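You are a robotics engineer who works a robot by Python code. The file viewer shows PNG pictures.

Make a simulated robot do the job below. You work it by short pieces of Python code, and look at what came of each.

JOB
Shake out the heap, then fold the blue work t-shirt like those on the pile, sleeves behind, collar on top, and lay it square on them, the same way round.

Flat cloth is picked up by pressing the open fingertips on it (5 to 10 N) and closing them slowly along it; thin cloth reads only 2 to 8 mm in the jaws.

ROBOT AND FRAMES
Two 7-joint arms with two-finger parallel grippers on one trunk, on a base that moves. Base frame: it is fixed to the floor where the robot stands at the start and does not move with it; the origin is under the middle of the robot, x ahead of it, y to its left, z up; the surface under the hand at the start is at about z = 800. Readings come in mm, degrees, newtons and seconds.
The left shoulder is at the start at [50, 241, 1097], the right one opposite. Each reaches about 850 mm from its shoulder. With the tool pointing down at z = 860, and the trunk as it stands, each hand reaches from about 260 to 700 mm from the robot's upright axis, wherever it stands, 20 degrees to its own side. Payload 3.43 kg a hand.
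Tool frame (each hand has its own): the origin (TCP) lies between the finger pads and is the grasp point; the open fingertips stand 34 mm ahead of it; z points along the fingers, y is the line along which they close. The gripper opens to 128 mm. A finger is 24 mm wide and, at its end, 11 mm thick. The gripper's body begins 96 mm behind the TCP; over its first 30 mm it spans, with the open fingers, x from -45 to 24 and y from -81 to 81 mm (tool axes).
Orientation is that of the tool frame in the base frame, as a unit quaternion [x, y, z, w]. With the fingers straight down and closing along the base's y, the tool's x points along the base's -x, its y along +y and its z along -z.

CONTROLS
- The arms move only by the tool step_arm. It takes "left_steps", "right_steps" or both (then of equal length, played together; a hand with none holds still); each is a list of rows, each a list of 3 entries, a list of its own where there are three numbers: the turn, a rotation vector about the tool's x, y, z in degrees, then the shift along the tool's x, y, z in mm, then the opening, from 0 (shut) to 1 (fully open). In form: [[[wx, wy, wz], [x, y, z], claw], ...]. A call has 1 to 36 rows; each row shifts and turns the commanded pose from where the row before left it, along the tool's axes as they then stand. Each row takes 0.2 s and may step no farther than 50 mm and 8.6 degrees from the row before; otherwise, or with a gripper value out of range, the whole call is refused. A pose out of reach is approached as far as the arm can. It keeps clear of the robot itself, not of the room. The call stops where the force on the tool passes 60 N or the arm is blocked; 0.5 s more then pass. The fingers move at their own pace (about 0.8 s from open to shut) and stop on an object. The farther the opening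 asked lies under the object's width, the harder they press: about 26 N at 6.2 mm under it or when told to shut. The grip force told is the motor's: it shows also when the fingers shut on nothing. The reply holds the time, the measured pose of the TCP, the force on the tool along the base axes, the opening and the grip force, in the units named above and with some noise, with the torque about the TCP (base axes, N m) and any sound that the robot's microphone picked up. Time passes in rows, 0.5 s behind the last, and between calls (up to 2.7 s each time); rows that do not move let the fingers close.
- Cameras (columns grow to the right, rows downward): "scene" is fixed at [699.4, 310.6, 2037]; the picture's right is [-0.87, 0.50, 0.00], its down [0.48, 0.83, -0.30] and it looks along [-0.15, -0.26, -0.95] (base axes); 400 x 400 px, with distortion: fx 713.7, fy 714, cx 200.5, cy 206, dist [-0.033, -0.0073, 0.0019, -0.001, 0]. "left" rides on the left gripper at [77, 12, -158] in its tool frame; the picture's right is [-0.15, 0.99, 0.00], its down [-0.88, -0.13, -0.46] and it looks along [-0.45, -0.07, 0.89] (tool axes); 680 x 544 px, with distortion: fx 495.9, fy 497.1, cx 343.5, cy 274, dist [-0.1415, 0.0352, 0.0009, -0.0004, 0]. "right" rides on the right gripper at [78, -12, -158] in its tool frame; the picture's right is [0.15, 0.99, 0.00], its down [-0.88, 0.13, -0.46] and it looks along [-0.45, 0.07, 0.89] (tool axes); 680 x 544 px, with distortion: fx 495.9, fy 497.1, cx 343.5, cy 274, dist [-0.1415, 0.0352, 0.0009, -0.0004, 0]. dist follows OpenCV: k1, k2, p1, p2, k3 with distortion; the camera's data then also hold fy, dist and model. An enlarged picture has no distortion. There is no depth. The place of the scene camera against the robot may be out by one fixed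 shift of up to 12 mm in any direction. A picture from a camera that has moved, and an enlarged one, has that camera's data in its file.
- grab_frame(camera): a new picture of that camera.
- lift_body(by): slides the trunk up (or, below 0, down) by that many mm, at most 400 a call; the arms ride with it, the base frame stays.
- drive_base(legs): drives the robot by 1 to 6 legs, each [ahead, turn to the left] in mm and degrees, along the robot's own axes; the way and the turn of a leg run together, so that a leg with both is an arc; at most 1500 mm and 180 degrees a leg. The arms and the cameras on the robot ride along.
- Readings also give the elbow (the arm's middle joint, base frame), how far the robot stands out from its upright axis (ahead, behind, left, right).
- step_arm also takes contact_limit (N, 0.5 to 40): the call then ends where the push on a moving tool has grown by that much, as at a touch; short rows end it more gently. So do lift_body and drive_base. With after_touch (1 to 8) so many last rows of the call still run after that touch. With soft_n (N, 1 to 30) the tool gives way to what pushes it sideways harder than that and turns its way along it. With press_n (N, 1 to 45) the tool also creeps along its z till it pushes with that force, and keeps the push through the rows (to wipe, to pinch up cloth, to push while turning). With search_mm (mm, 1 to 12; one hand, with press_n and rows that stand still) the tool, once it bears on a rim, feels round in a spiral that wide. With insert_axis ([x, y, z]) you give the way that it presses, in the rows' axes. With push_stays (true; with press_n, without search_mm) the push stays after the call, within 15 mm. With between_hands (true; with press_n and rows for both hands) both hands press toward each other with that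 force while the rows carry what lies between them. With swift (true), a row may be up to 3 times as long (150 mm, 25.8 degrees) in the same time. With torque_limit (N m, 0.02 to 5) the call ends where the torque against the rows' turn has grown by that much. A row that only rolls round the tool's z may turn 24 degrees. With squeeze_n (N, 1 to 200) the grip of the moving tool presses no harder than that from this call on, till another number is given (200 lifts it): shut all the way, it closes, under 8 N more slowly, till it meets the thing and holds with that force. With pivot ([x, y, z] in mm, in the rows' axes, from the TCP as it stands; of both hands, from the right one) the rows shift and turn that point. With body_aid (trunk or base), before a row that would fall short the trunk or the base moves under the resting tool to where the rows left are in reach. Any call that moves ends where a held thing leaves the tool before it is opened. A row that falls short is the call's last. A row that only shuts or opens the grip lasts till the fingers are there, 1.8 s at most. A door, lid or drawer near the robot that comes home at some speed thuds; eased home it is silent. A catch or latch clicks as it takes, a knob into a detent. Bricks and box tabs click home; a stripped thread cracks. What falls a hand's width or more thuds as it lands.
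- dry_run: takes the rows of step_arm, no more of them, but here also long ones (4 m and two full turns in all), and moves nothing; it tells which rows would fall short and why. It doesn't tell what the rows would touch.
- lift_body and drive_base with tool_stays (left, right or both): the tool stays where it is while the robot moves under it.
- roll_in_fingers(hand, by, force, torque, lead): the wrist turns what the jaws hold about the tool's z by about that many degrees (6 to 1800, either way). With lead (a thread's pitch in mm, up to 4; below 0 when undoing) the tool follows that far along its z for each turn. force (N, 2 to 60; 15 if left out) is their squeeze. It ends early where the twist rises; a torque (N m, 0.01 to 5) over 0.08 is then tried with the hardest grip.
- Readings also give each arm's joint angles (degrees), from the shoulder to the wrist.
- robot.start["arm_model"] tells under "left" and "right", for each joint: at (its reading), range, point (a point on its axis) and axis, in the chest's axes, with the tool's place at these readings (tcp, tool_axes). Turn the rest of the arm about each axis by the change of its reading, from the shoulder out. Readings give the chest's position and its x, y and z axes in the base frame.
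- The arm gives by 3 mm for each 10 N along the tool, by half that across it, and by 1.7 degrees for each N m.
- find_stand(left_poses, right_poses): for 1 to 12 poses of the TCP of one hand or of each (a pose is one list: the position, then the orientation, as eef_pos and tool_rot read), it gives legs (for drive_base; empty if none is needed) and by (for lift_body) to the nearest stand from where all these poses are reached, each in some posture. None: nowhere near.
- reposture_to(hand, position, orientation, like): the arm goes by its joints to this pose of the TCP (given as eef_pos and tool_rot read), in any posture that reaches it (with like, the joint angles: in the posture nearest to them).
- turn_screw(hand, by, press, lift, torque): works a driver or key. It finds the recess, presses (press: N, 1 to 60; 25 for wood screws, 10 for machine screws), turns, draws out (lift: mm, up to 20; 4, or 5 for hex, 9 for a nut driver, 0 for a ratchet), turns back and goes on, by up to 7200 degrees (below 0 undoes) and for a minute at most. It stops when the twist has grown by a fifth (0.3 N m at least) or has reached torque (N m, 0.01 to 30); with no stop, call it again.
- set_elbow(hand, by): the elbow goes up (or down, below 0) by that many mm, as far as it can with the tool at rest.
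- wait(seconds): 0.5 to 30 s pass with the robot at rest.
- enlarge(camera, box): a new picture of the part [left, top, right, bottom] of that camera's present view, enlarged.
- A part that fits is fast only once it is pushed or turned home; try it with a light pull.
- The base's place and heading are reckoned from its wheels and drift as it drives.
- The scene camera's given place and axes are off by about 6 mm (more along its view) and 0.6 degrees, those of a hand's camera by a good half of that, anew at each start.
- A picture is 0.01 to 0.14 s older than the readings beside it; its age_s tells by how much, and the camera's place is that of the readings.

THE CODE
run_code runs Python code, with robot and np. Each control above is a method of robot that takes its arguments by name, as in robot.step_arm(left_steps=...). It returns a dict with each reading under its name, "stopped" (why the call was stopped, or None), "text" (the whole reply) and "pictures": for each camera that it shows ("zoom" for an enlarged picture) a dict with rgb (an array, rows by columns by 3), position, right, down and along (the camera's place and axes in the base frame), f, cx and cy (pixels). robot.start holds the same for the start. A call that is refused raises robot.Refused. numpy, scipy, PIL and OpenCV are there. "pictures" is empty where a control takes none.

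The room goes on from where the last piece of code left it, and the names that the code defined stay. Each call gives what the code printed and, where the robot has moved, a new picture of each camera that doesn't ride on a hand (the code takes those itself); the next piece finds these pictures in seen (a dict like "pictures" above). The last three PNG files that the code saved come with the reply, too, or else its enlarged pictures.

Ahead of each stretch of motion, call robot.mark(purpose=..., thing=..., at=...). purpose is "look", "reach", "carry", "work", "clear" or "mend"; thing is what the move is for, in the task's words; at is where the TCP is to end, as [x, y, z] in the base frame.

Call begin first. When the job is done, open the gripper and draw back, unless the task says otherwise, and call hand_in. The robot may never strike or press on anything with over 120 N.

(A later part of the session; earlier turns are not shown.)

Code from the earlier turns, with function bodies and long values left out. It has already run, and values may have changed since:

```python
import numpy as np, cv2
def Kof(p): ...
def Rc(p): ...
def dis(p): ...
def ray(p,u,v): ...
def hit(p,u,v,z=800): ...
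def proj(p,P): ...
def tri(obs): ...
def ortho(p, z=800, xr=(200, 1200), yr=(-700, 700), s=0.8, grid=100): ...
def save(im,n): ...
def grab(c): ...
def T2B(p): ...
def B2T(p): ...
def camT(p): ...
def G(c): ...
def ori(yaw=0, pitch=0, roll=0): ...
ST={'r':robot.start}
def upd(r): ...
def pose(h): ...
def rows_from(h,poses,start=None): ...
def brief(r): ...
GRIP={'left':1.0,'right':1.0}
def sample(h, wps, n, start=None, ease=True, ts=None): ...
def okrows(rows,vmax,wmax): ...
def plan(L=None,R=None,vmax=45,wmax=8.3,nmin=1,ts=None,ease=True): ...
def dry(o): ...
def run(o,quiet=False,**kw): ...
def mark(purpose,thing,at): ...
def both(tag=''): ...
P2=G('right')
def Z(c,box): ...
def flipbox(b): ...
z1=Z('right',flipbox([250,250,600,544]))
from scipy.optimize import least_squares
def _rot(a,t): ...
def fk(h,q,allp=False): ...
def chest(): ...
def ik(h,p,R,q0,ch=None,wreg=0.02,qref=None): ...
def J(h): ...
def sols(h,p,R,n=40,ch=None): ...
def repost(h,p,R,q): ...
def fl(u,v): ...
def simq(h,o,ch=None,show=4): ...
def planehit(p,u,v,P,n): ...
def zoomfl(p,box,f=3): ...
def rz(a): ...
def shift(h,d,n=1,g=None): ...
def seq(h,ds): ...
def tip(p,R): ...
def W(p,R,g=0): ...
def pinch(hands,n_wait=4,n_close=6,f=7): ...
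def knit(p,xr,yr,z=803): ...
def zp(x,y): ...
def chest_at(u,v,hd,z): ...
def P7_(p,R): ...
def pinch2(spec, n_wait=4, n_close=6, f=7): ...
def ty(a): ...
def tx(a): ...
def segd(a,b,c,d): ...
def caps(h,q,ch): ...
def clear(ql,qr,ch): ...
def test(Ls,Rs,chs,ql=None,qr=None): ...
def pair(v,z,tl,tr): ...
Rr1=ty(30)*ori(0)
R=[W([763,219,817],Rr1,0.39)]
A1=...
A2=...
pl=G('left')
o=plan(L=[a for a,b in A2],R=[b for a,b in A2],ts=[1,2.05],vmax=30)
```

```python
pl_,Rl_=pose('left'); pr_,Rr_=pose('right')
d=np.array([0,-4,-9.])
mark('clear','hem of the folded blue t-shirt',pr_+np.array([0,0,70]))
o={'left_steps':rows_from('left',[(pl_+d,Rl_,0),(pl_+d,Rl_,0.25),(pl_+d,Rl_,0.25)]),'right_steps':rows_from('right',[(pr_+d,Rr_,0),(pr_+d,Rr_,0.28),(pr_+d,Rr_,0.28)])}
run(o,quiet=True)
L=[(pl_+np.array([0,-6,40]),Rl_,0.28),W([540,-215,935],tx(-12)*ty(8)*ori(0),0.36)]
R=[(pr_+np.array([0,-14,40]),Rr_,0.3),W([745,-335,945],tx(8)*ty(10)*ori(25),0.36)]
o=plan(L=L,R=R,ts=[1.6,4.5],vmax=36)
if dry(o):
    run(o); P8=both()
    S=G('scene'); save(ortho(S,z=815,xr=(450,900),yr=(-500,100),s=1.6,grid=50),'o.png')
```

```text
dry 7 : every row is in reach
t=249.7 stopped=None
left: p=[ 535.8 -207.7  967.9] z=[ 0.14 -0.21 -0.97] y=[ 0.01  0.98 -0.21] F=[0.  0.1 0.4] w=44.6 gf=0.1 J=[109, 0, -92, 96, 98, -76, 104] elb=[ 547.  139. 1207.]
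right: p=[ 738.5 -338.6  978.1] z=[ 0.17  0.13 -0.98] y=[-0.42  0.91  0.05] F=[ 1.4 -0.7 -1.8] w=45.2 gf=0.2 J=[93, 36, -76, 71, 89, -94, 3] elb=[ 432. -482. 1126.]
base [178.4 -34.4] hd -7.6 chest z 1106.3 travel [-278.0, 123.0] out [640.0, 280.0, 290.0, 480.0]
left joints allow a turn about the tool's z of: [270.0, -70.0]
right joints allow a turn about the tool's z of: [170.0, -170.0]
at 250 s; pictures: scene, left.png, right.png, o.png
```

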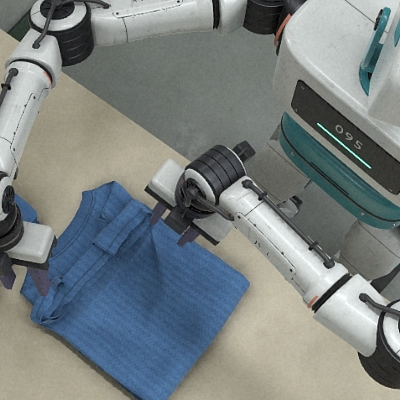

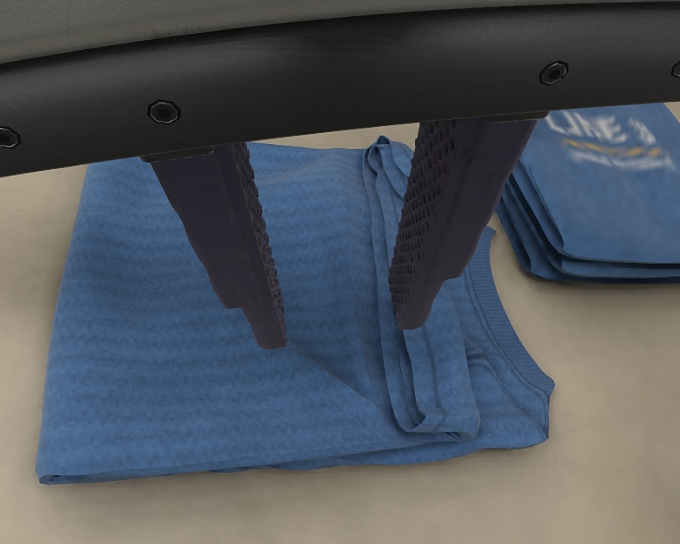

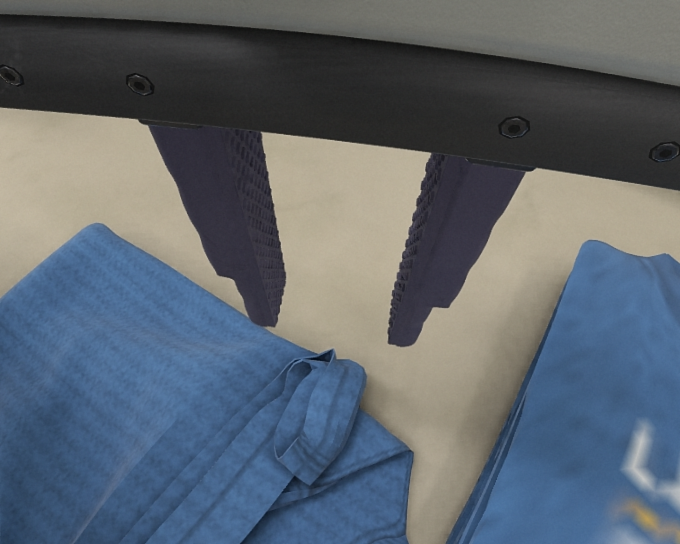

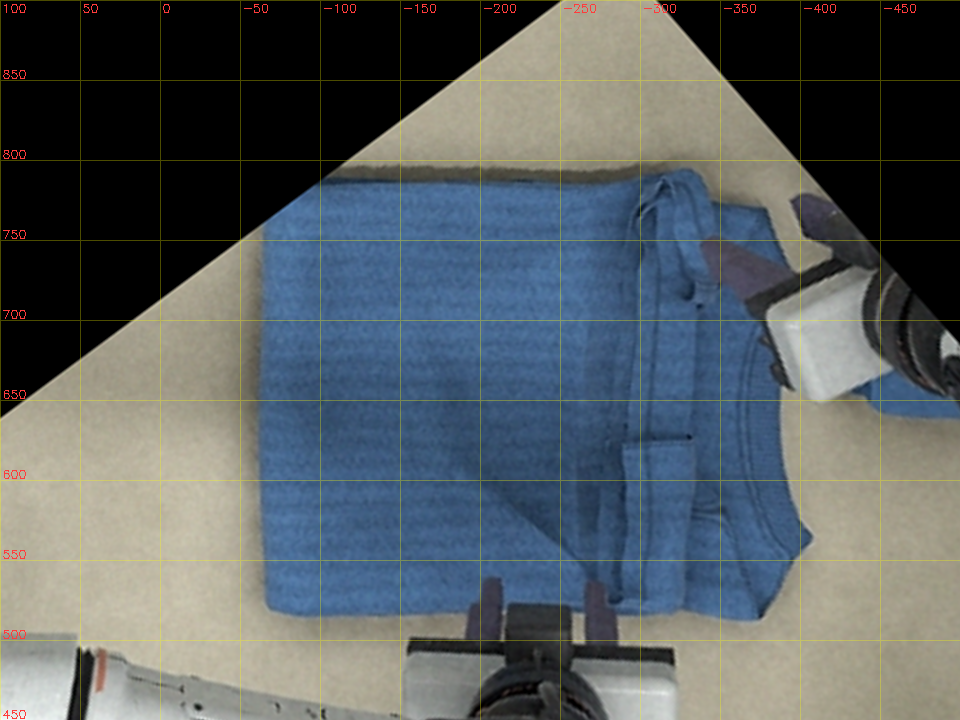

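```python
brief(robot.wait(seconds=0.5))
pl=G('left'); pr=G('right')
def flz(p,u,v): return (p,679-u,543-v)
print('near-left top',tri([flz(pl,566,260),flz(z1,122,476)]))
print('far-left top',tri([flz(pr,588,241),flz(z1,82,57)]))
print('collar tip',tri([flz(pr,665,254),flz(z1,153,38)]))
print('wall base',hit(G('scene'),45,22,0),'table far right',hit(P2,*fl(657,229),800))
def simdrive(s,legs):
    u,v,h=s; out=[]
    for d,t in legs:
        for i in range(20):
            hh=np.radians(h+t/40); u+=d/20*np.cos(hh); v+=d/20*np.sin(hh); h+=t/20
        out.append((round(u),round(v),round(h)))
    return out
def f_(x): 
    u,v,h=178.4,-34.4,-7.6
    for d,t in [[-x[0],0],[0,-68],[x[1],0],[90,100.6]]:
        for i in range(20):
            hh=np.radians(h+t/40); u+=d/20*np.cos(hh); v+=d/20*np.sin(hh); h+=t/20
    return [u-176,v+355]
x=least_squares(f_,[130,280]).x; LEGS=[[-round(x[0]),0],[0,-68],[round(x[1]),0],[90,100.6]]; print(LEGS,simdrive((178.4,-34.4,-7.6),LEGS))
un,uf=535,762; vL,vR=-450.5,-677.5
def both_(c,half,az,z,tl,tr):
    d=rz(az).apply([half,0,0]); return W([c[0]-d[0],c[1]-d[1],z],tl),W([c[0]+d[0],c[1]+d[1],z],tr)
C1=[both_((648.5,-85),113.5,0,808,ty(20)*ori(0),ty(28)*ori(180)),both_((648,-190),113.5,-5,980,ty(18)*ori(-5),ty(24)*ori(175)),both_((660,-330),113.5,-20,1165,ty(22)*ori(-20),ty(25)*ori(160))]
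C2=[both_((700,-450),113.5,-55,1190,ty(40)*ori(-55),ty(40)*ori(125)),both_((880,-545),113.5,-85,1200,ty(68)*ori(-85),ty(68)*ori(95)),both_((1015,-564),113.5,-90,1185,ty(80)*ori(-90),ty(80)*ori(90)),both_((820,-564),113.5,-90,1010,ty(60)*ori(-90),ty(60)*ori(90)),both_((663,-564),113.5,-90,872,ty(42)*ori(-90),ty(42)*ori(90))]
Q=C1+C2
test([a for a,b in Q],[b for a,b in Q],[chest_at(176,-355,25,1106)]*3+[chest_at(195,-352,-10,1106)]*5,np.array([100,40,-110,120,60,-65,76.]),np.array([88,-5,-101,59,61,-80,-85.]))
```

```text
t=250.2 stopped=None
left: p=[ 536.1 -207.8  967.7] z=[ 0.14 -0.21 -0.97] y=[ 0.    0.98 -0.21] F=[0.1 0.4 0.3] w=44.6 gf=0.1 J=[109, 0, -92, 95, 98, -77, 104] elb=[ 548.  139. 1207.]
right: p=[ 739.  -339.   978.4] z=[ 0.17  0.13 -0.98] y=[-0.41  0.91  0.05] F=[ 1.  -0.9 -1.6] w=45.2 gf=0.0 J=[93, 36, -76, 71, 89, -94, 3] elb=[ 432. -482. 1127.]
base [178.4 -34.4] hd -7.6 chest z 1106.3 travel [-278.0, 123.0] out [640.0, 280.0, 290.0, 480.0]
left_mean force: [-0.1, 0.17, 0.29]
right_mean force: [1.29, -0.52, -1.62]
near-left top (array([ 635.14, -432.13,  849.89]), [np.float64(4.149089612945171), np.float64(4.149089612945292)])
far-left top (array([1029.55, -429.56,  785.76]), [np.float64(2.016452187902669), np.float64(2.0164521879026167)])
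collar tip (array([1024.33, -492.68,  810.09]), [np.float64(1.514088535769651), np.float64(1.5140885357698752)])
wall base [   51.14 -1155.5      0.  ] table far right [ 1120.65 -1169.84   800.  ]
[[-154, 0], [0, -68], [317, 0], [90, 100.6]] [(26, -14, -8), (26, -14, -76), (105, -321, -76), (176, -355, 25)]
  [523. -85. 840.] [ 100.   38. -110.  123.   70.  -65.   66.] 0 | [ 88.  -5. -99.  54.  65. -80. -91.] 0 clear (75, 134)
  [ 524. -180. 1012.] [116.  23. -91. 115.  99. -81.  64.] 0 | [104.  18. -88.  80.  78. -97. -90.] 0 clear (88, 91)
  [ 541. -291. 1197.] [133.   1. -76.  82. 112. -97.  44.] 0 | [ 124.   38.  -82.   84.   90. -113.  -92.] 0 clear (97, 46)
  [ 613. -357. 1216.] [ 138.   21.  -83.  103.   99. -104.   36.] 0 | [120.  25. -77.  82.  83. -92. -77.] 0 clear (111, 43)
  [ 839. -432. 1213.] [ 130.    7. -107.   80.   63.  -76.    2.] 0 | [104.  38. -74.  84.  57. -61. -54.] 0 clear (126, 165)
  [ 982. -450. 1191.] [ 115.   -5. -117.   46.   49.  -54.   -5.] 0 | [ 96.  24. -75.  54.  48. -34. -55.] 0 clear (127, 165)
  [ 791. -450. 1027.] [ 120.    3. -116.   95.   58.  -77.   19.] 0 | [ 87.  54. -80. 108.  46. -57. -35.] 0 clear (127, 162)
  [ 640. -450.  897.] [ 112.   -2. -113.  110.   66.  -83.   36.] 0 | [ 80.  70. -86. 131.  48. -64. -30.] 0 clear (127, 91)
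at 250 s; pictures: scene
```

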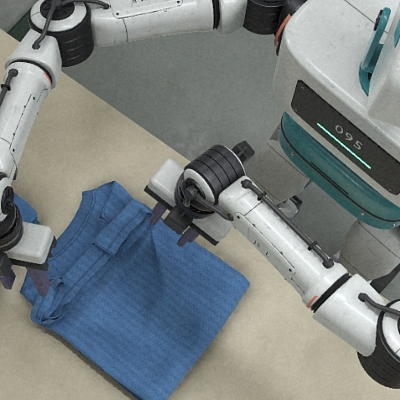

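```python
def via_stand(w,stand):
    # pose w, as it must be now so that it rides to w when the base gets to stand
    b=ST['r']['robot x, y, heading']; b0=B2T([b[0],b[1],0]); d=rz(b[2]-23.3-stand[2])
    return (b0+d.apply(np.array(w[0])-[stand[0],stand[1],0]),d*w[1],w[2])
Rl2=ty(20)*ori(0); Rr2=ty(27)*ori(180)
wl=via_stand(W([533,-85,925],Rl2,0.42),(176,-355,25)); wr=via_stand(W([758,-85,925],Rr2,0.42),(176,-355,25))
o=plan(L=[wl],R=[wr],vmax=40,wmax=8.4)
simq('left',o,show=6); simq('right',o,show=6)
if dry(o):
    mark('reach','fold of the folded blue t-shirt',[745,-85,955]); run(o,quiet=True)
    r=brief(robot.drive_base(legs=LEGS))
    P8=both()
```

```text
left 5 [ 558. -148.  965.] [109.  11. -93. 105.  96. -77.  94.] 0.0 [ 553.  196. 1208.]
left 11 [588. -66. 961.] [110.  26. -95. 116.  92. -77.  77.] 0.0 [ 544.  277. 1201.]
left 17 [612.  -0. 957.] [110.  39. -97. 122.  89. -76.  60.] 0.0 [ 520.  342. 1190.]
left 18 [615.   7. 957.] [110.  41. -97. 122.  89. -76.  58.] 0.0 [ 517.  350. 1188.]
right 5 [ 756. -275.  972.] [ 96.  23. -81.  64.  85. -96. -25.] 0.0 [ 471. -421. 1140.]
right 11 [ 780. -189.  963.] [ 98.   6. -88.  56.  79. -95. -63.] 0.0 [ 497. -334. 1152.]
right 17 [ 799. -120.  956.] [ 99.  -5. -94.  52.  74. -89. -94.] 0.0 [ 502. -276. 1153.]
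right 18 [ 801. -112.  955.] [ 99.  -6. -94.  51.  73. -88. -98.] 0.0 [ 502. -270. 1153.]
dry 19 : every row is in reach
t=264.7 stopped=None
left: p=[ 537.1 -120.9  956.3] z=[ 0.34 -0.03 -0.94] y=[ 0.08  1.   -0.  ] F=[ 0.6 -0.1  1.9] w=53.6 gf=0.0 J=[109, 41, -97, 122, 89, -76, 58] elb=[ 289.  136. 1187.]
right: p=[ 758.4 -138.4  956.2] z=[ 0.45 -0.03 -0.89] y=[-0.07 -1.   -0.  ] F=[ 0.3  1.9 -1.5] w=54.2 gf=0.0 J=[98, -6, -93, 52, 72, -88, -98] elb=[ 570. -419. 1151.]
base [ 168.5 -364.4] hd 20.7 chest z 1106.9 travel [-278.0, 123.0] out [670.0, 280.0, 490.0, 300.0]
at 265 s; pictures: scene, left.png, right.png
```

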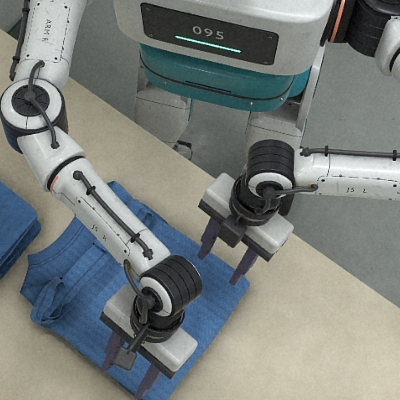

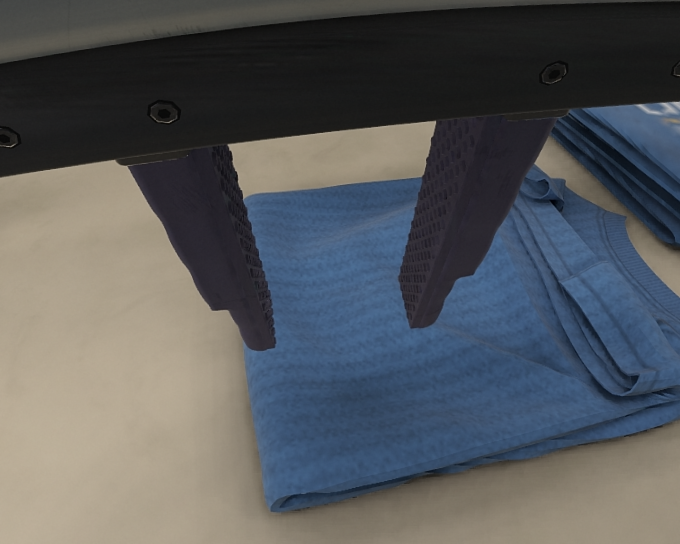

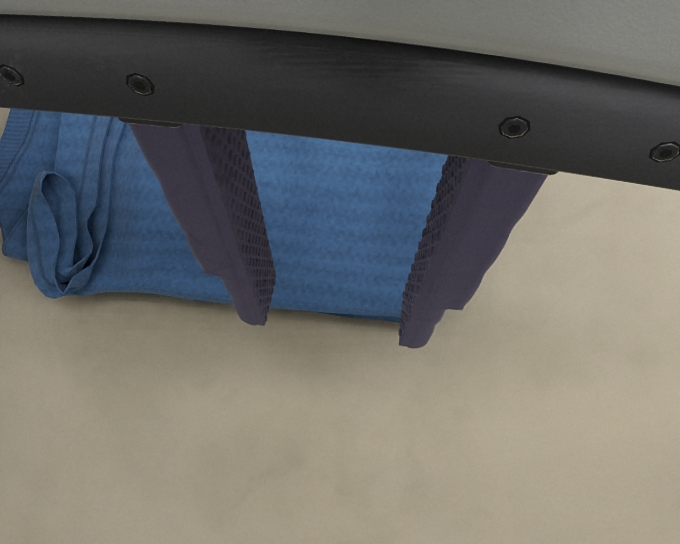

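```python
S=G('scene'); pl=G('left'); pr=G('right')
ims=[ortho(p,z=815,xr=(480,820),yr=(-440,-20),s=1.45,grid=50) for p in (S,pl,pr)]
save(np.hstack(ims),'o.png')
zs=Z('scene',[90,230,270,400]); save(cv2.resize(zs['rgb'],None,fx=2.2,fy=2.2,interpolation=cv2.INTER_CUBIC),'z3.png')
for h in ['left','right']:
    p_,R_=pose(h); w=ST['r'][h+'_gripper_width']/2+5.5
    print(h,[( (p_+R_.apply([0,s_*w,34])).round(1),(proj(zs,p_+R_.apply([0,s_*w,34]))[0]*2.2).round()) for s_ in (-1,1)])
```

```text
left [(array([ 546.2, -154. ,  924.4]), array([540., 127.])), (array([551.1, -89.6, 924.3]), array([691., 254.]))]
right [(array([ 776.1, -106.9,  926. ]), array([219., 794.])), (array([ 771.5, -171.9,  925.8]), array([ 65., 654.]))]
at 265 s; pictures: o.png, z3.png
```

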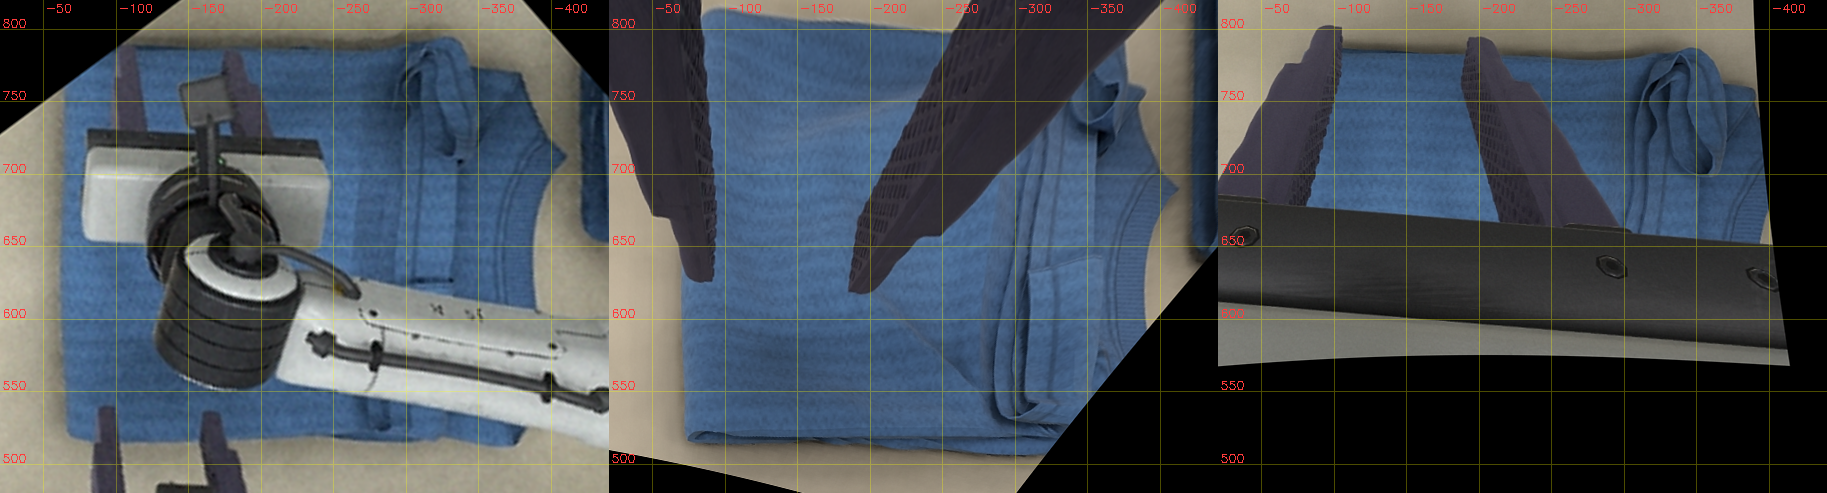

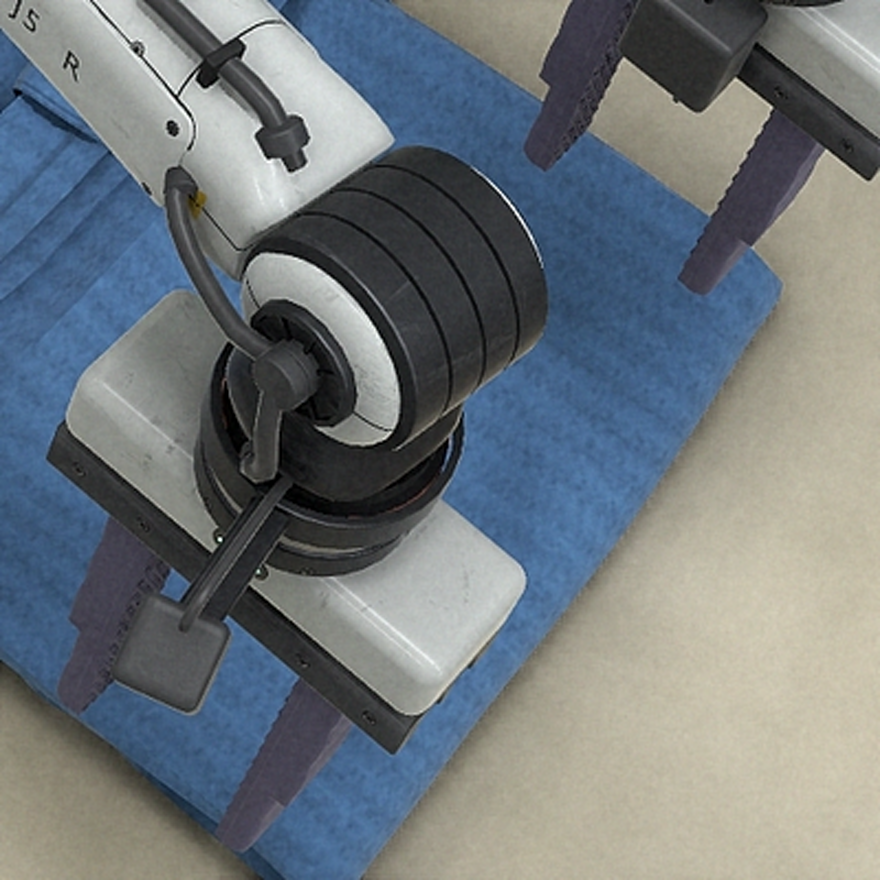

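```python
Rl2=tx(-6)*ty(20)*ori(-1.5); Rr2=tx(-6)*ty(27)*ori(178.5)
L=[W([538,-92,870],Rl2,0.42),W([536,-88,842],Rl2,0.42)]; R=[W([764,-102,878],Rr2,0.42),W([763,-94,850],Rr2,0.42)]
o=plan(L=L,R=R,ts=[2,3],vmax=28)
mark('reach','fold of the folded blue t-shirt',R[-1][0])
if dry(o):
    run(o); P8=both()
    a=ortho(P8['left'],z=812,xr=(480,640),yr=(-180,-20),s=3,grid=20); b=ortho(P8['right'],z=815,xr=(680,840),yr=(-180,-20),s=3,grid=20)
    save(np.hstack([a,b]),'o.png')
```

```text
dry 5 : right hand would fall short: row 3, 4, 5 (row 3: the arm would meet the robot's body; short by 8.0 mm and 1.0 degrees; no clear posture reaches the last pose from here; it does with the base 100.0 mm ahead and 0.0 to the left and the trunk moved by -150.0; it does with the tool turned by [12.0, 6.0, 7.0] degrees about the base axes; with body_aid the robot looks for a place from which the rows are in reach)
at 265 s; pictures: scene
```

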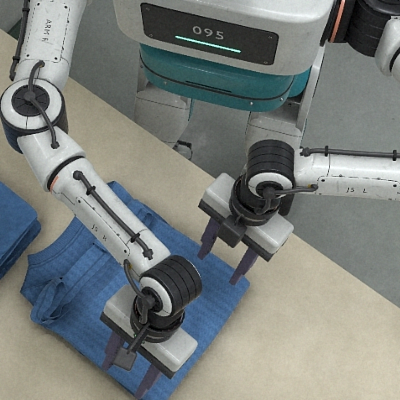

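```python
brief(ST['r'])
S=G('scene'); zz=Z('scene',[60,60,400,400])
save(ortho(S,z=810,xr=(380,1100),yr=(-750,150),s=1.0,grid=50),'o.png')
hb=both()
```

```text
t=264.7 stopped=None
left: p=[ 537.1 -120.9  956.3] z=[ 0.34 -0.03 -0.94] y=[ 0.08  1.   -0.  ] F=[ 0.6 -0.1  1.9] w=53.6 gf=0.0 J=[109, 41, -97, 122, 89, -76, 58] elb=[ 289.  136. 1187.]
right: p=[ 758.4 -138.4  956.2] z=[ 0.45 -0.03 -0.89] y=[-0.07 -1.   -0.  ] F=[ 0.3  1.9 -1.5] w=54.2 gf=0.0 J=[98, -6, -93, 52, 72, -88, -98] elb=[ 570. -419. 1151.]
base [ 168.5 -364.4] hd 20.7 chest z 1106.9 travel [-278.0, 123.0] out [670.0, 280.0, 490.0, 300.0]
at 265 s; pictures: o.png, left.png, right.png
```

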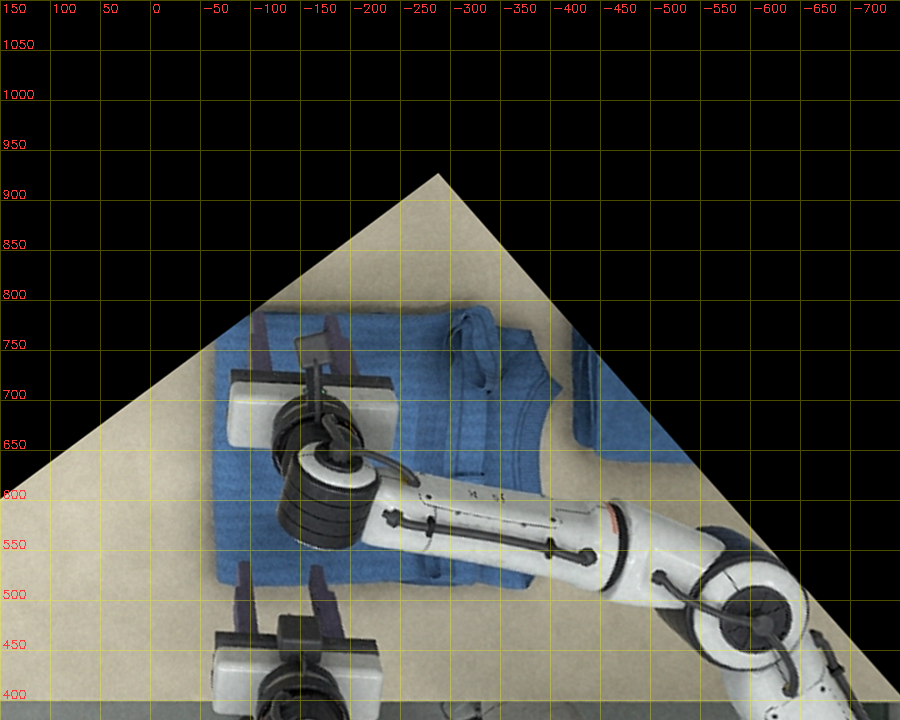

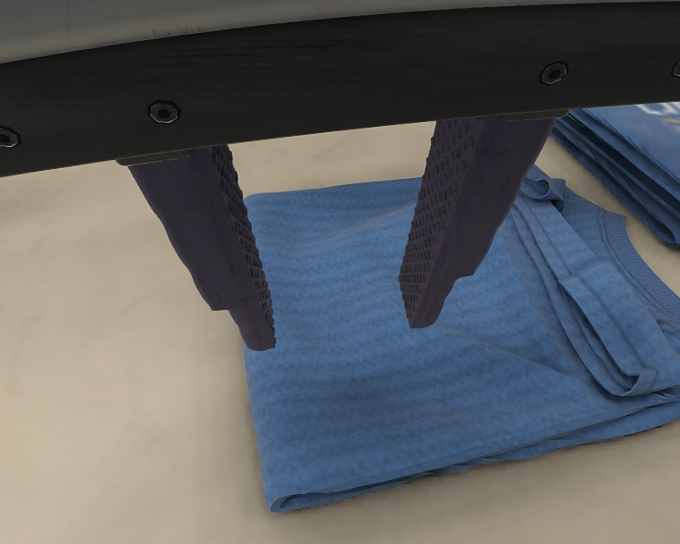

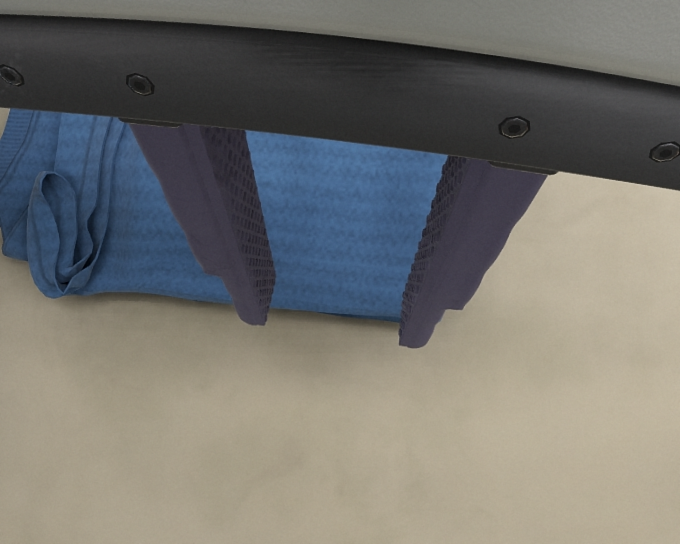

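```python
for t in (-6,-3,0):
  for yaw in (178.5,186,192):
    for p in (27,35):
        Rr_=tx(t)*ty(p)*ori(yaw)
        o=plan(R=[W([763,-94,850],Rr_,0.42),W([763,-94,806],Rr_,0.42)])
        txt=robot.dry_run(**o)['text']; print(t,yaw,p,txt[:260])
```

```text
-6 178.5 27 right hand would fall short: row 2, 3, 4 (row 2: the arm would meet the robot's body; short by 14.0 mm and 1.0 degrees; no clear posture reaches the last pose from here; it does with the base 100.0 mm ahead and 0.0 to the left and the trunk moved by -150.0; it
-6 178.5 35 right hand would fall short: row 3, 4 (row 3: the arm would meet the robot's body; short by 33.0 mm and 2.0 degrees; no clear posture reaches the last pose from here; it does with the base 300.0 mm ahead and 0.0 to the left; it does with the tool turned by [11
-6 186 27 right hand would fall short: row 2, 3, 4 (row 2: the arm would meet the robot's body; short by 14.0 mm and 2.0 degrees; no clear posture reaches the last pose from here; it does with the base 100.0 mm ahead and 0.0 to the left and the trunk moved by -150.0; it
-6 186 35 right hand would fall short: row 3, 4 (row 3: the arm would meet the robot's body; short by 38.0 mm and 4.0 degrees; no clear posture reaches the last pose from here; it does with the base 300.0 mm ahead and 0.0 to the left; it does with the tool turned by [10
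-6 192 27 right hand would fall short: row 2, 3, 4 (row 2: the arm would meet the robot's body; short by 11.0 mm and 2.0 degrees; no clear posture reaches the last pose from here; it does with the base 100.0 mm ahead and 0.0 to the left and the trunk moved by -150.0; it
-6 192 35 right hand would fall short: row 3, 4 (row 3: the arm would meet the robot's body; short by 29.0 mm and 5.0 degrees; no clear posture reaches the last pose from here; it does with the base 300.0 mm ahead and 0.0 to the left; it does with the tool turned by [9.
-3 178.5 27 right hand would fall short: row 3, 4 (row 3: the arm would meet the robot's body; short by 24.0 mm and 1.0 degrees; no clear posture reaches the last pose from here; it does with the base 100.0 mm ahead and 0.0 to the left and the trunk moved by -150.0; it do
-3 178.5 35 every row is in reach
-3 186 27 right hand would fall short: row 3, 4 (row 3: the arm would meet the robot's body; short by 24.0 mm and 2.0 degrees; no clear posture reaches the last pose from here; it does with the base 100.0 mm ahead and 0.0 to the left and the trunk moved by -150.0; it do
-3 186 35 every row is in reach
-3 192 27 right hand would fall short: row 3, 4 (row 3: the arm would meet the robot's body; short by 25.0 mm and 3.0 degrees; no clear posture reaches the last pose from here; it does with the base 100.0 mm ahead and 0.0 to the left and the trunk moved by -150.0; it do
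-3 192 35 every row is in reach
0 178.5 27 every row is in reach
0 178.5 35 every row is in reach
0 186 27 every row is in reach
0 186 35 every row is in reach
0 192 27 every row is in reach
0 192 35 every row is in reach
at 265 s; pictures: scene
```

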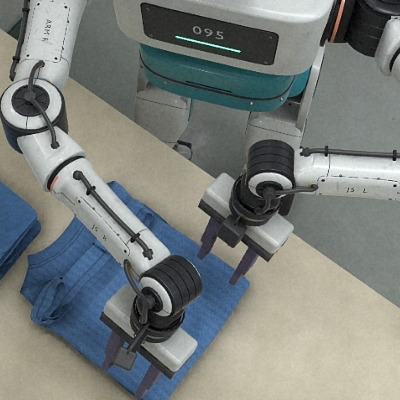

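```python
ok={}
for t,p in [(-2,29),(-2,31),(-3,31),(-3,33),(-4,33),(-4,35)]:
    Rr_=tx(t)*ty(p)*ori(178.5)
    o=plan(R=[W([768,-93,852],Rr_,0.37),W([768,-93,806],Rr_,0.37)])
    txt=robot.dry_run(**o)['text']; print(t,p,txt[:120]); ok[(t,p)]=txt.startswith('every')
Rl2=tx(-6)*ty(20)*ori(-1.5)
o=plan(L=[W([541,-87,845],Rl2,0.37),W([541,-87,803],Rl2,0.37)]); dry(o)
# fold edge as the left camera sees it
pl=hb['left']
for (x,y,z) in [(270,500,808),(256,420,808),(247,350,808),(247,198,815)]:
    print(hit(pl,*fl(x,y),z=z).round(1))
```

```text
-2 29 right hand would fall short: row 4 (row 4: the arm would meet the robot's body; short by 23.0 mm and 0.0 degrees; the la
-2 31 every row is in reach
-3 31 right hand would fall short: row 3, 4 (row 3: the arm would meet the robot's body; short by 9.0 mm and 0.0 degrees; no c
-3 33 right hand would fall short: row 4 (row 4: the arm would meet the robot's body; short by 17.0 mm and 0.0 degrees; the la
-4 33 right hand would fall short: row 3, 4 (row 3: the arm would meet the robot's body; short by 19.0 mm and 1.0 degrees; no 
-4 35 right hand would fall short: row 3, 4 (row 3: the arm would meet the robot's body; short by 5.0 mm and 0.0 degrees; the 
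dry 4 : every row is in reach
[525.5 -73.9 808. ]
[577.7 -71.8 808. ]
[634.  -71.4 808. ]
[809.  -87.2 815. ]
at 265 s; pictures: scene
```

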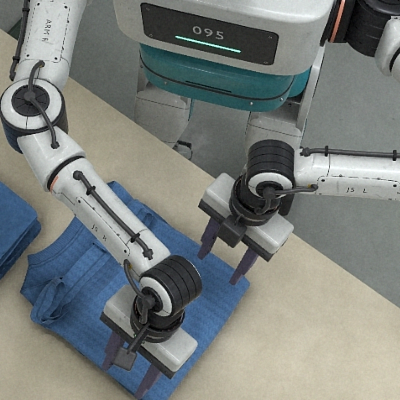

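```python
mark('reach','blue work t-shirt, folded edge',[527,-92,956])
r=brief(robot.drive_base(legs=[[6,4.5]]))
hb=both()
S=G('scene'); save(ortho(S,z=810,xr=(380,1000),yr=(-600,150),s=1.2,grid=50),'o.png')
```

```text
t=265.6 stopped=None
left: p=[523.3 -92.1 956.3] z=[ 0.34 -0.   -0.94] y=[ 0.  1. -0.] F=[-0.7 -0.4  1.2] w=53.6 gf=0.1 J=[109, 41, -97, 122, 89, -76, 58] elb=[ 257.  145. 1187.]
right: p=[745.5 -93.2 956.3] z=[ 0.45  0.   -0.89] y=[ 0. -1. -0.] F=[ 0.6  0.1 -2.4] w=54.2 gf=0.0 J=[98, -6, -93, 52, 72, -88, -98] elb=[ 579. -388. 1151.]
base [ 179.5 -362.1] hd 24.6 chest z 1106.9 travel [-278.0, 123.0] out [670.0, 280.0, 490.0, 300.0]
at 266 s; pictures: scene, left.png, right.png, o.png
```

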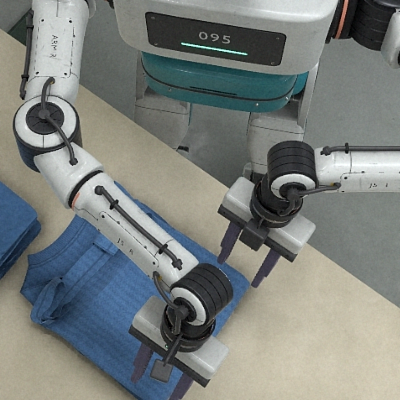

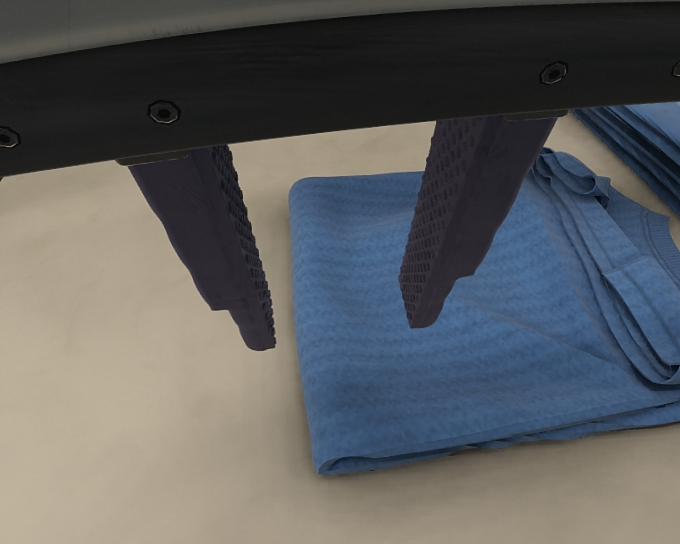

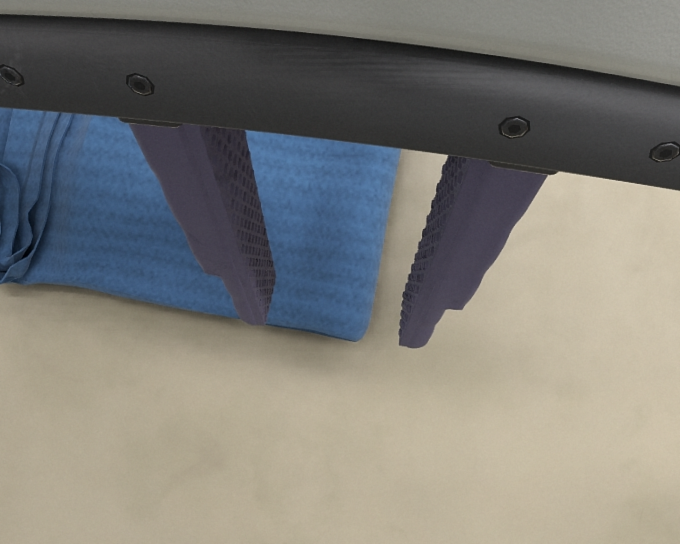

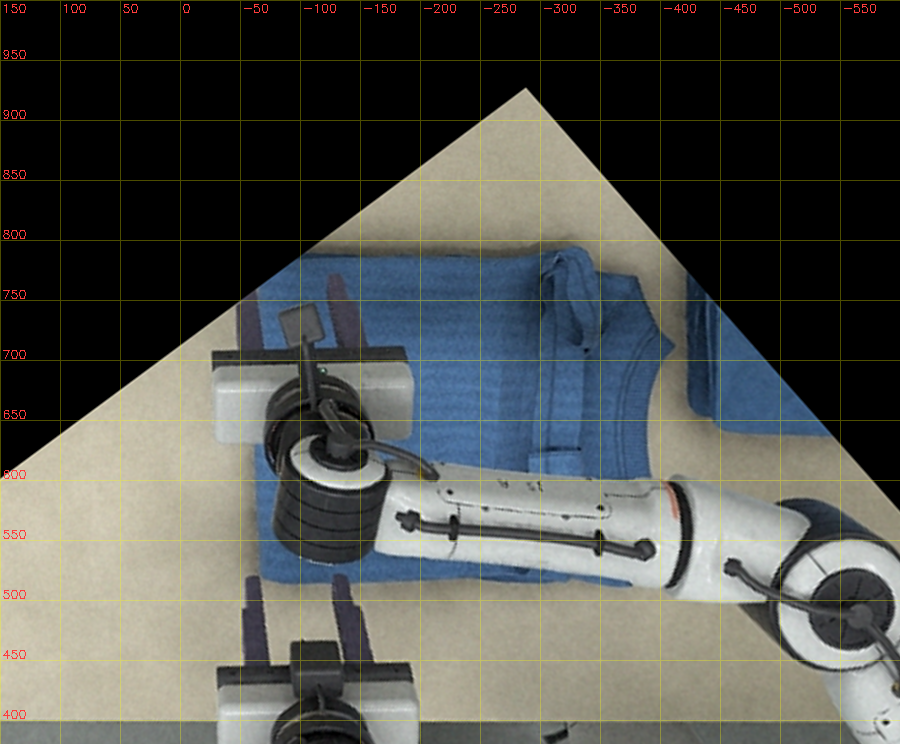

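```python
pl2=hb['left']; pr2=hb['right']
print('L cam')
for (x,y,z) in [(315,465,808),(304,400,808),(296,300,810),(289,195,815),(299,181,825),(322,473,803)]:
    print(hit(pl2,*fl(x,y),z=z).round(1))
print('R cam')
for (x,y,z) in [(361,340,815),(380,260,812),(400,160,812),(280,327,820),(100,293,820)]:
    print(hit(pr2,*fl(x,y),z=z).round(1))
print(tri([(pl2,*fl(296,184)),(pr2,*fl(358,340))]))
Rl2=tx(-6)*ty(20)*ori(-1.5)
for t,p in [(-6,25),(-6,28),(-8,28),(-6,31)]:
    Rr_=tx(t)*ty(p)*ori(178.5)
    o=plan(R=[W([772,-95,852],Rr_,0.37),W([772,-95,800],Rr_,0.37)])
    txt=robot.dry_run(**o)['text']; print(t,p,txt[:120])
```

```text
L cam
[525.1 -73.3 808. ]
[569.7 -71.3 808. ]
[656.  -73.6 810. ]
[788.2 -78.1 815. ]
[794.5 -89.1 825. ]
[521.9 -76.6 803. ]
R cam
[786.2 -80.8 815. ]
[733.7 -75.6 812. ]
[667.6 -71.1 812. ]
[ 784.7 -133.2  820. ]
[ 780.6 -259.   820. ]
(array([784.61, -84.25, 828.52]), [np.float64(1.5298095220702024), np.float64(1.5298095220701822)])
-6 25 every row is in reach
-6 28 every row is in reach
-8 28 every row is in reach
-6 31 every row is in reach
at 266 s; pictures: scene
```

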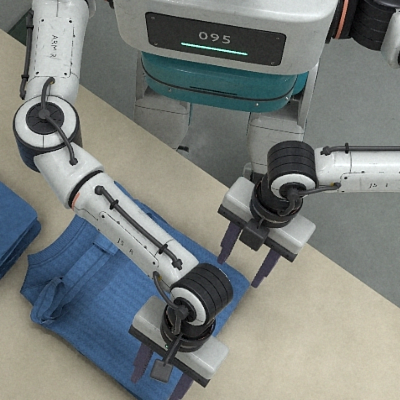

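```python
Rl2=tx(-6)*ty(20)*ori(-1.5); Rr2=tx(-6)*ty(25)*ori(178.5)
mark('reach','blue work t-shirt, folded edge',tip([544,-88,810],Rl2))
o=plan(L=[W([543,-88,850],Rl2,0.37),W([544,-88,818],Rl2,0.37)],R=[W([767,-94,853],Rr2,0.37),W([769,-94,821],Rr2,0.37)],vmax=35)
if dry(o):
    r=run(o)
    hb=both()
```

```text
dry 4 : every row is in reach
t=267.0 stopped=None
left: p=[532.3 -84.3 849.7] z=[ 0.34 -0.09 -0.93] y=[ 0.02  1.   -0.09] F=[0.  0.9 2.7] w=47.6 gf=0.1 J=[96, 44, -104, 121, 75, -63, 56] elb=[ 254.  157. 1127.]
right: p=[754.6 -90.7 851.1] z=[ 0.42 -0.09 -0.9 ] y=[-0.02 -1.    0.09] F=[ 1.   1.8 -0.7] w=46.2 gf=0.0 J=[88, -14, -97, 34, 68, -83, -103] elb=[ 552. -350. 1092.]
base [ 179.4 -362.1] hd 24.6 chest z 1107.4 travel [-278.0, 123.0] out [670.0, 280.0, 510.0, 300.0]
left joints allow a turn about the tool's z of: [230.0, -120.0]
right joints allow a turn about the tool's z of: [280.0, -70.0]
at 267 s; pictures: scene, left.png, right.png
```

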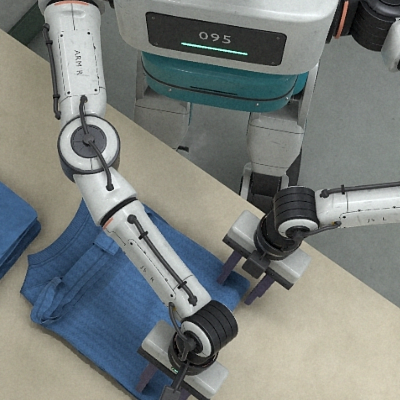

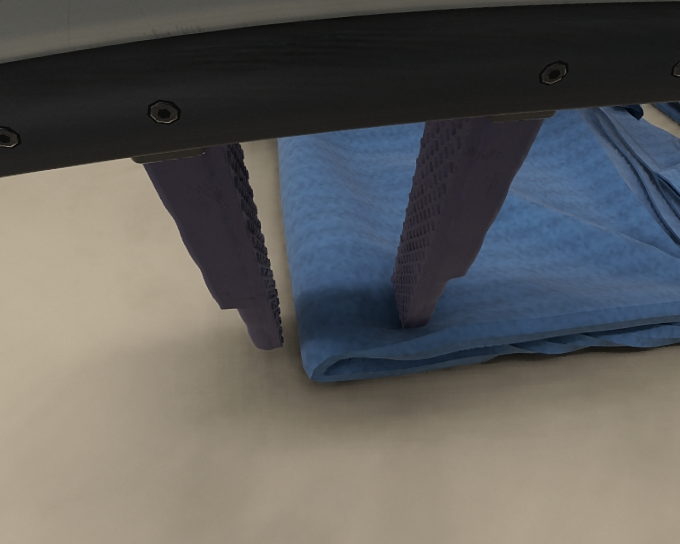

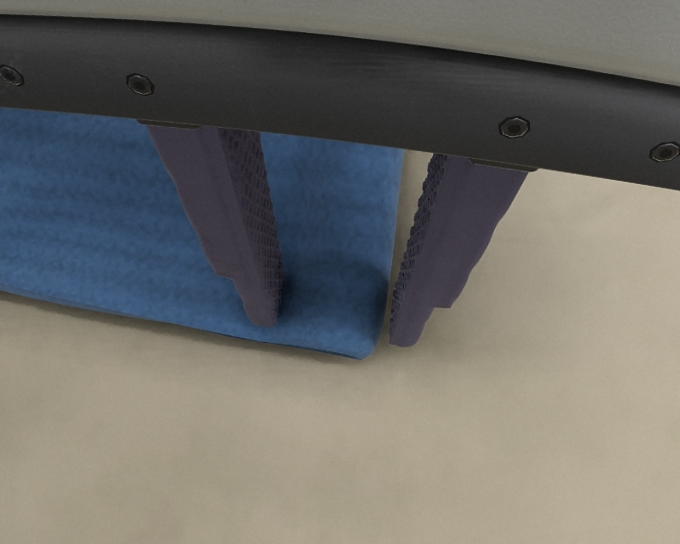

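```python
mark('reach','blue work t-shirt, folded edge',pose('left')[0]+[0,0,-10])
r=pinch2({'left':[0,0,0],'right':[0,0,0]},n_wait=5,n_close=6,f=8)
hb=both()
```

```text
t=272.4 stopped=stopped in row 8 (right hand): the held thing left the tool; the commanded pose is now the measured one
left: p=[537.6 -86.8 842.6] z=[ 0.35 -0.11 -0.93] y=[ 0.03  0.99 -0.1 ] F=[-0.2  0.2  4.7] w=21.6 gf=2.6 J=[94, 43, -104, 120, 74, -62, 56] elb=[ 257.  156. 1121.]
right: p=[761.1 -90.9 843.2] z=[ 0.43 -0.1  -0.9 ] y=[-0.02 -0.99  0.1 ] F=[0.9 0.1 3.8] w=21.6 gf=2.2 J=[86, -16, -97, 30, 67, -82, -105] elb=[ 545. -343. 1086.]
base [ 179.4 -362. ] hd 24.6 chest z 1107.2 travel [-279.0, 122.0] out [670.0, 280.0, 500.0, 300.0]
left_mean force: [0.36, 0.79, 5.01]
right_mean force: [-1.56, -0.33, 6.12]
left joints allow a turn about the tool's z of: [230.0, -120.0]
right joints allow a turn about the tool's z of: [280.0, -60.0]
stopped in row 8 (right hand): the held thing left the tool; the commanded pose is now the measured one
at 272 s; pictures: scene, left.png, right.png
```

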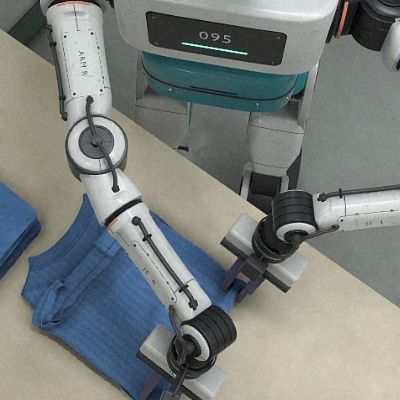

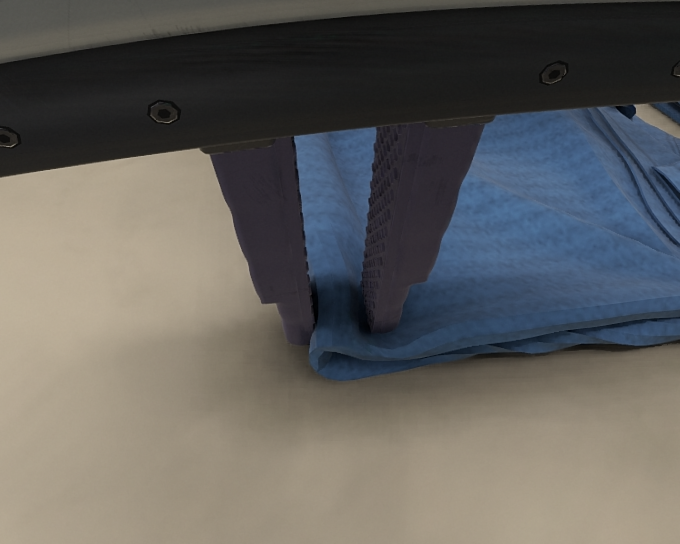

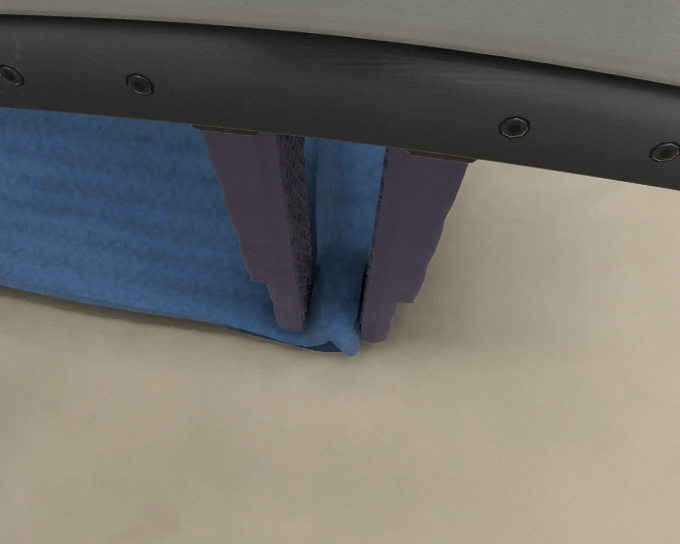

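```python
GRIP['left']=GRIP['right']=21.6/128
r=pinch2({'left':[0,0,0],'right':[0,0,0]},n_wait=2,n_close=3,f=8)
hb=both()
```

```text
t=275.2 stopped=None
left: p=[538.  -87.3 843.3] z=[ 0.36 -0.11 -0.93] y=[ 0.03  0.99 -0.1 ] F=[-0.6  0.1  8. ] w=9.0 gf=25.8 J=[94, 43, -104, 120, 73, -62, 56] elb=[ 257.  156. 1120.]
right: p=[762.  -91.5 843.3] z=[ 0.43 -0.1  -0.9 ] y=[-0.02 -0.99  0.1 ] F=[ 0.7 -0.1  9.7] w=8.6 gf=26.1 J=[86, -16, -97, 30, 67, -82, -106] elb=[ 545. -343. 1085.]
base [ 179.4 -362.1] hd 24.6 chest z 1107.4 travel [-279.0, 122.0] out [670.0, 280.0, 500.0, 300.0]
left_mean force: [-0.89, 0.2, 8.56]
right_mean force: [0.72, 0.44, 9.27]
left joints allow a turn about the tool's z of: [230.0, -120.0]
right joints allow a turn about the tool's z of: [280.0, -60.0]
at 276 s; pictures: scene, left.png, right.png
```

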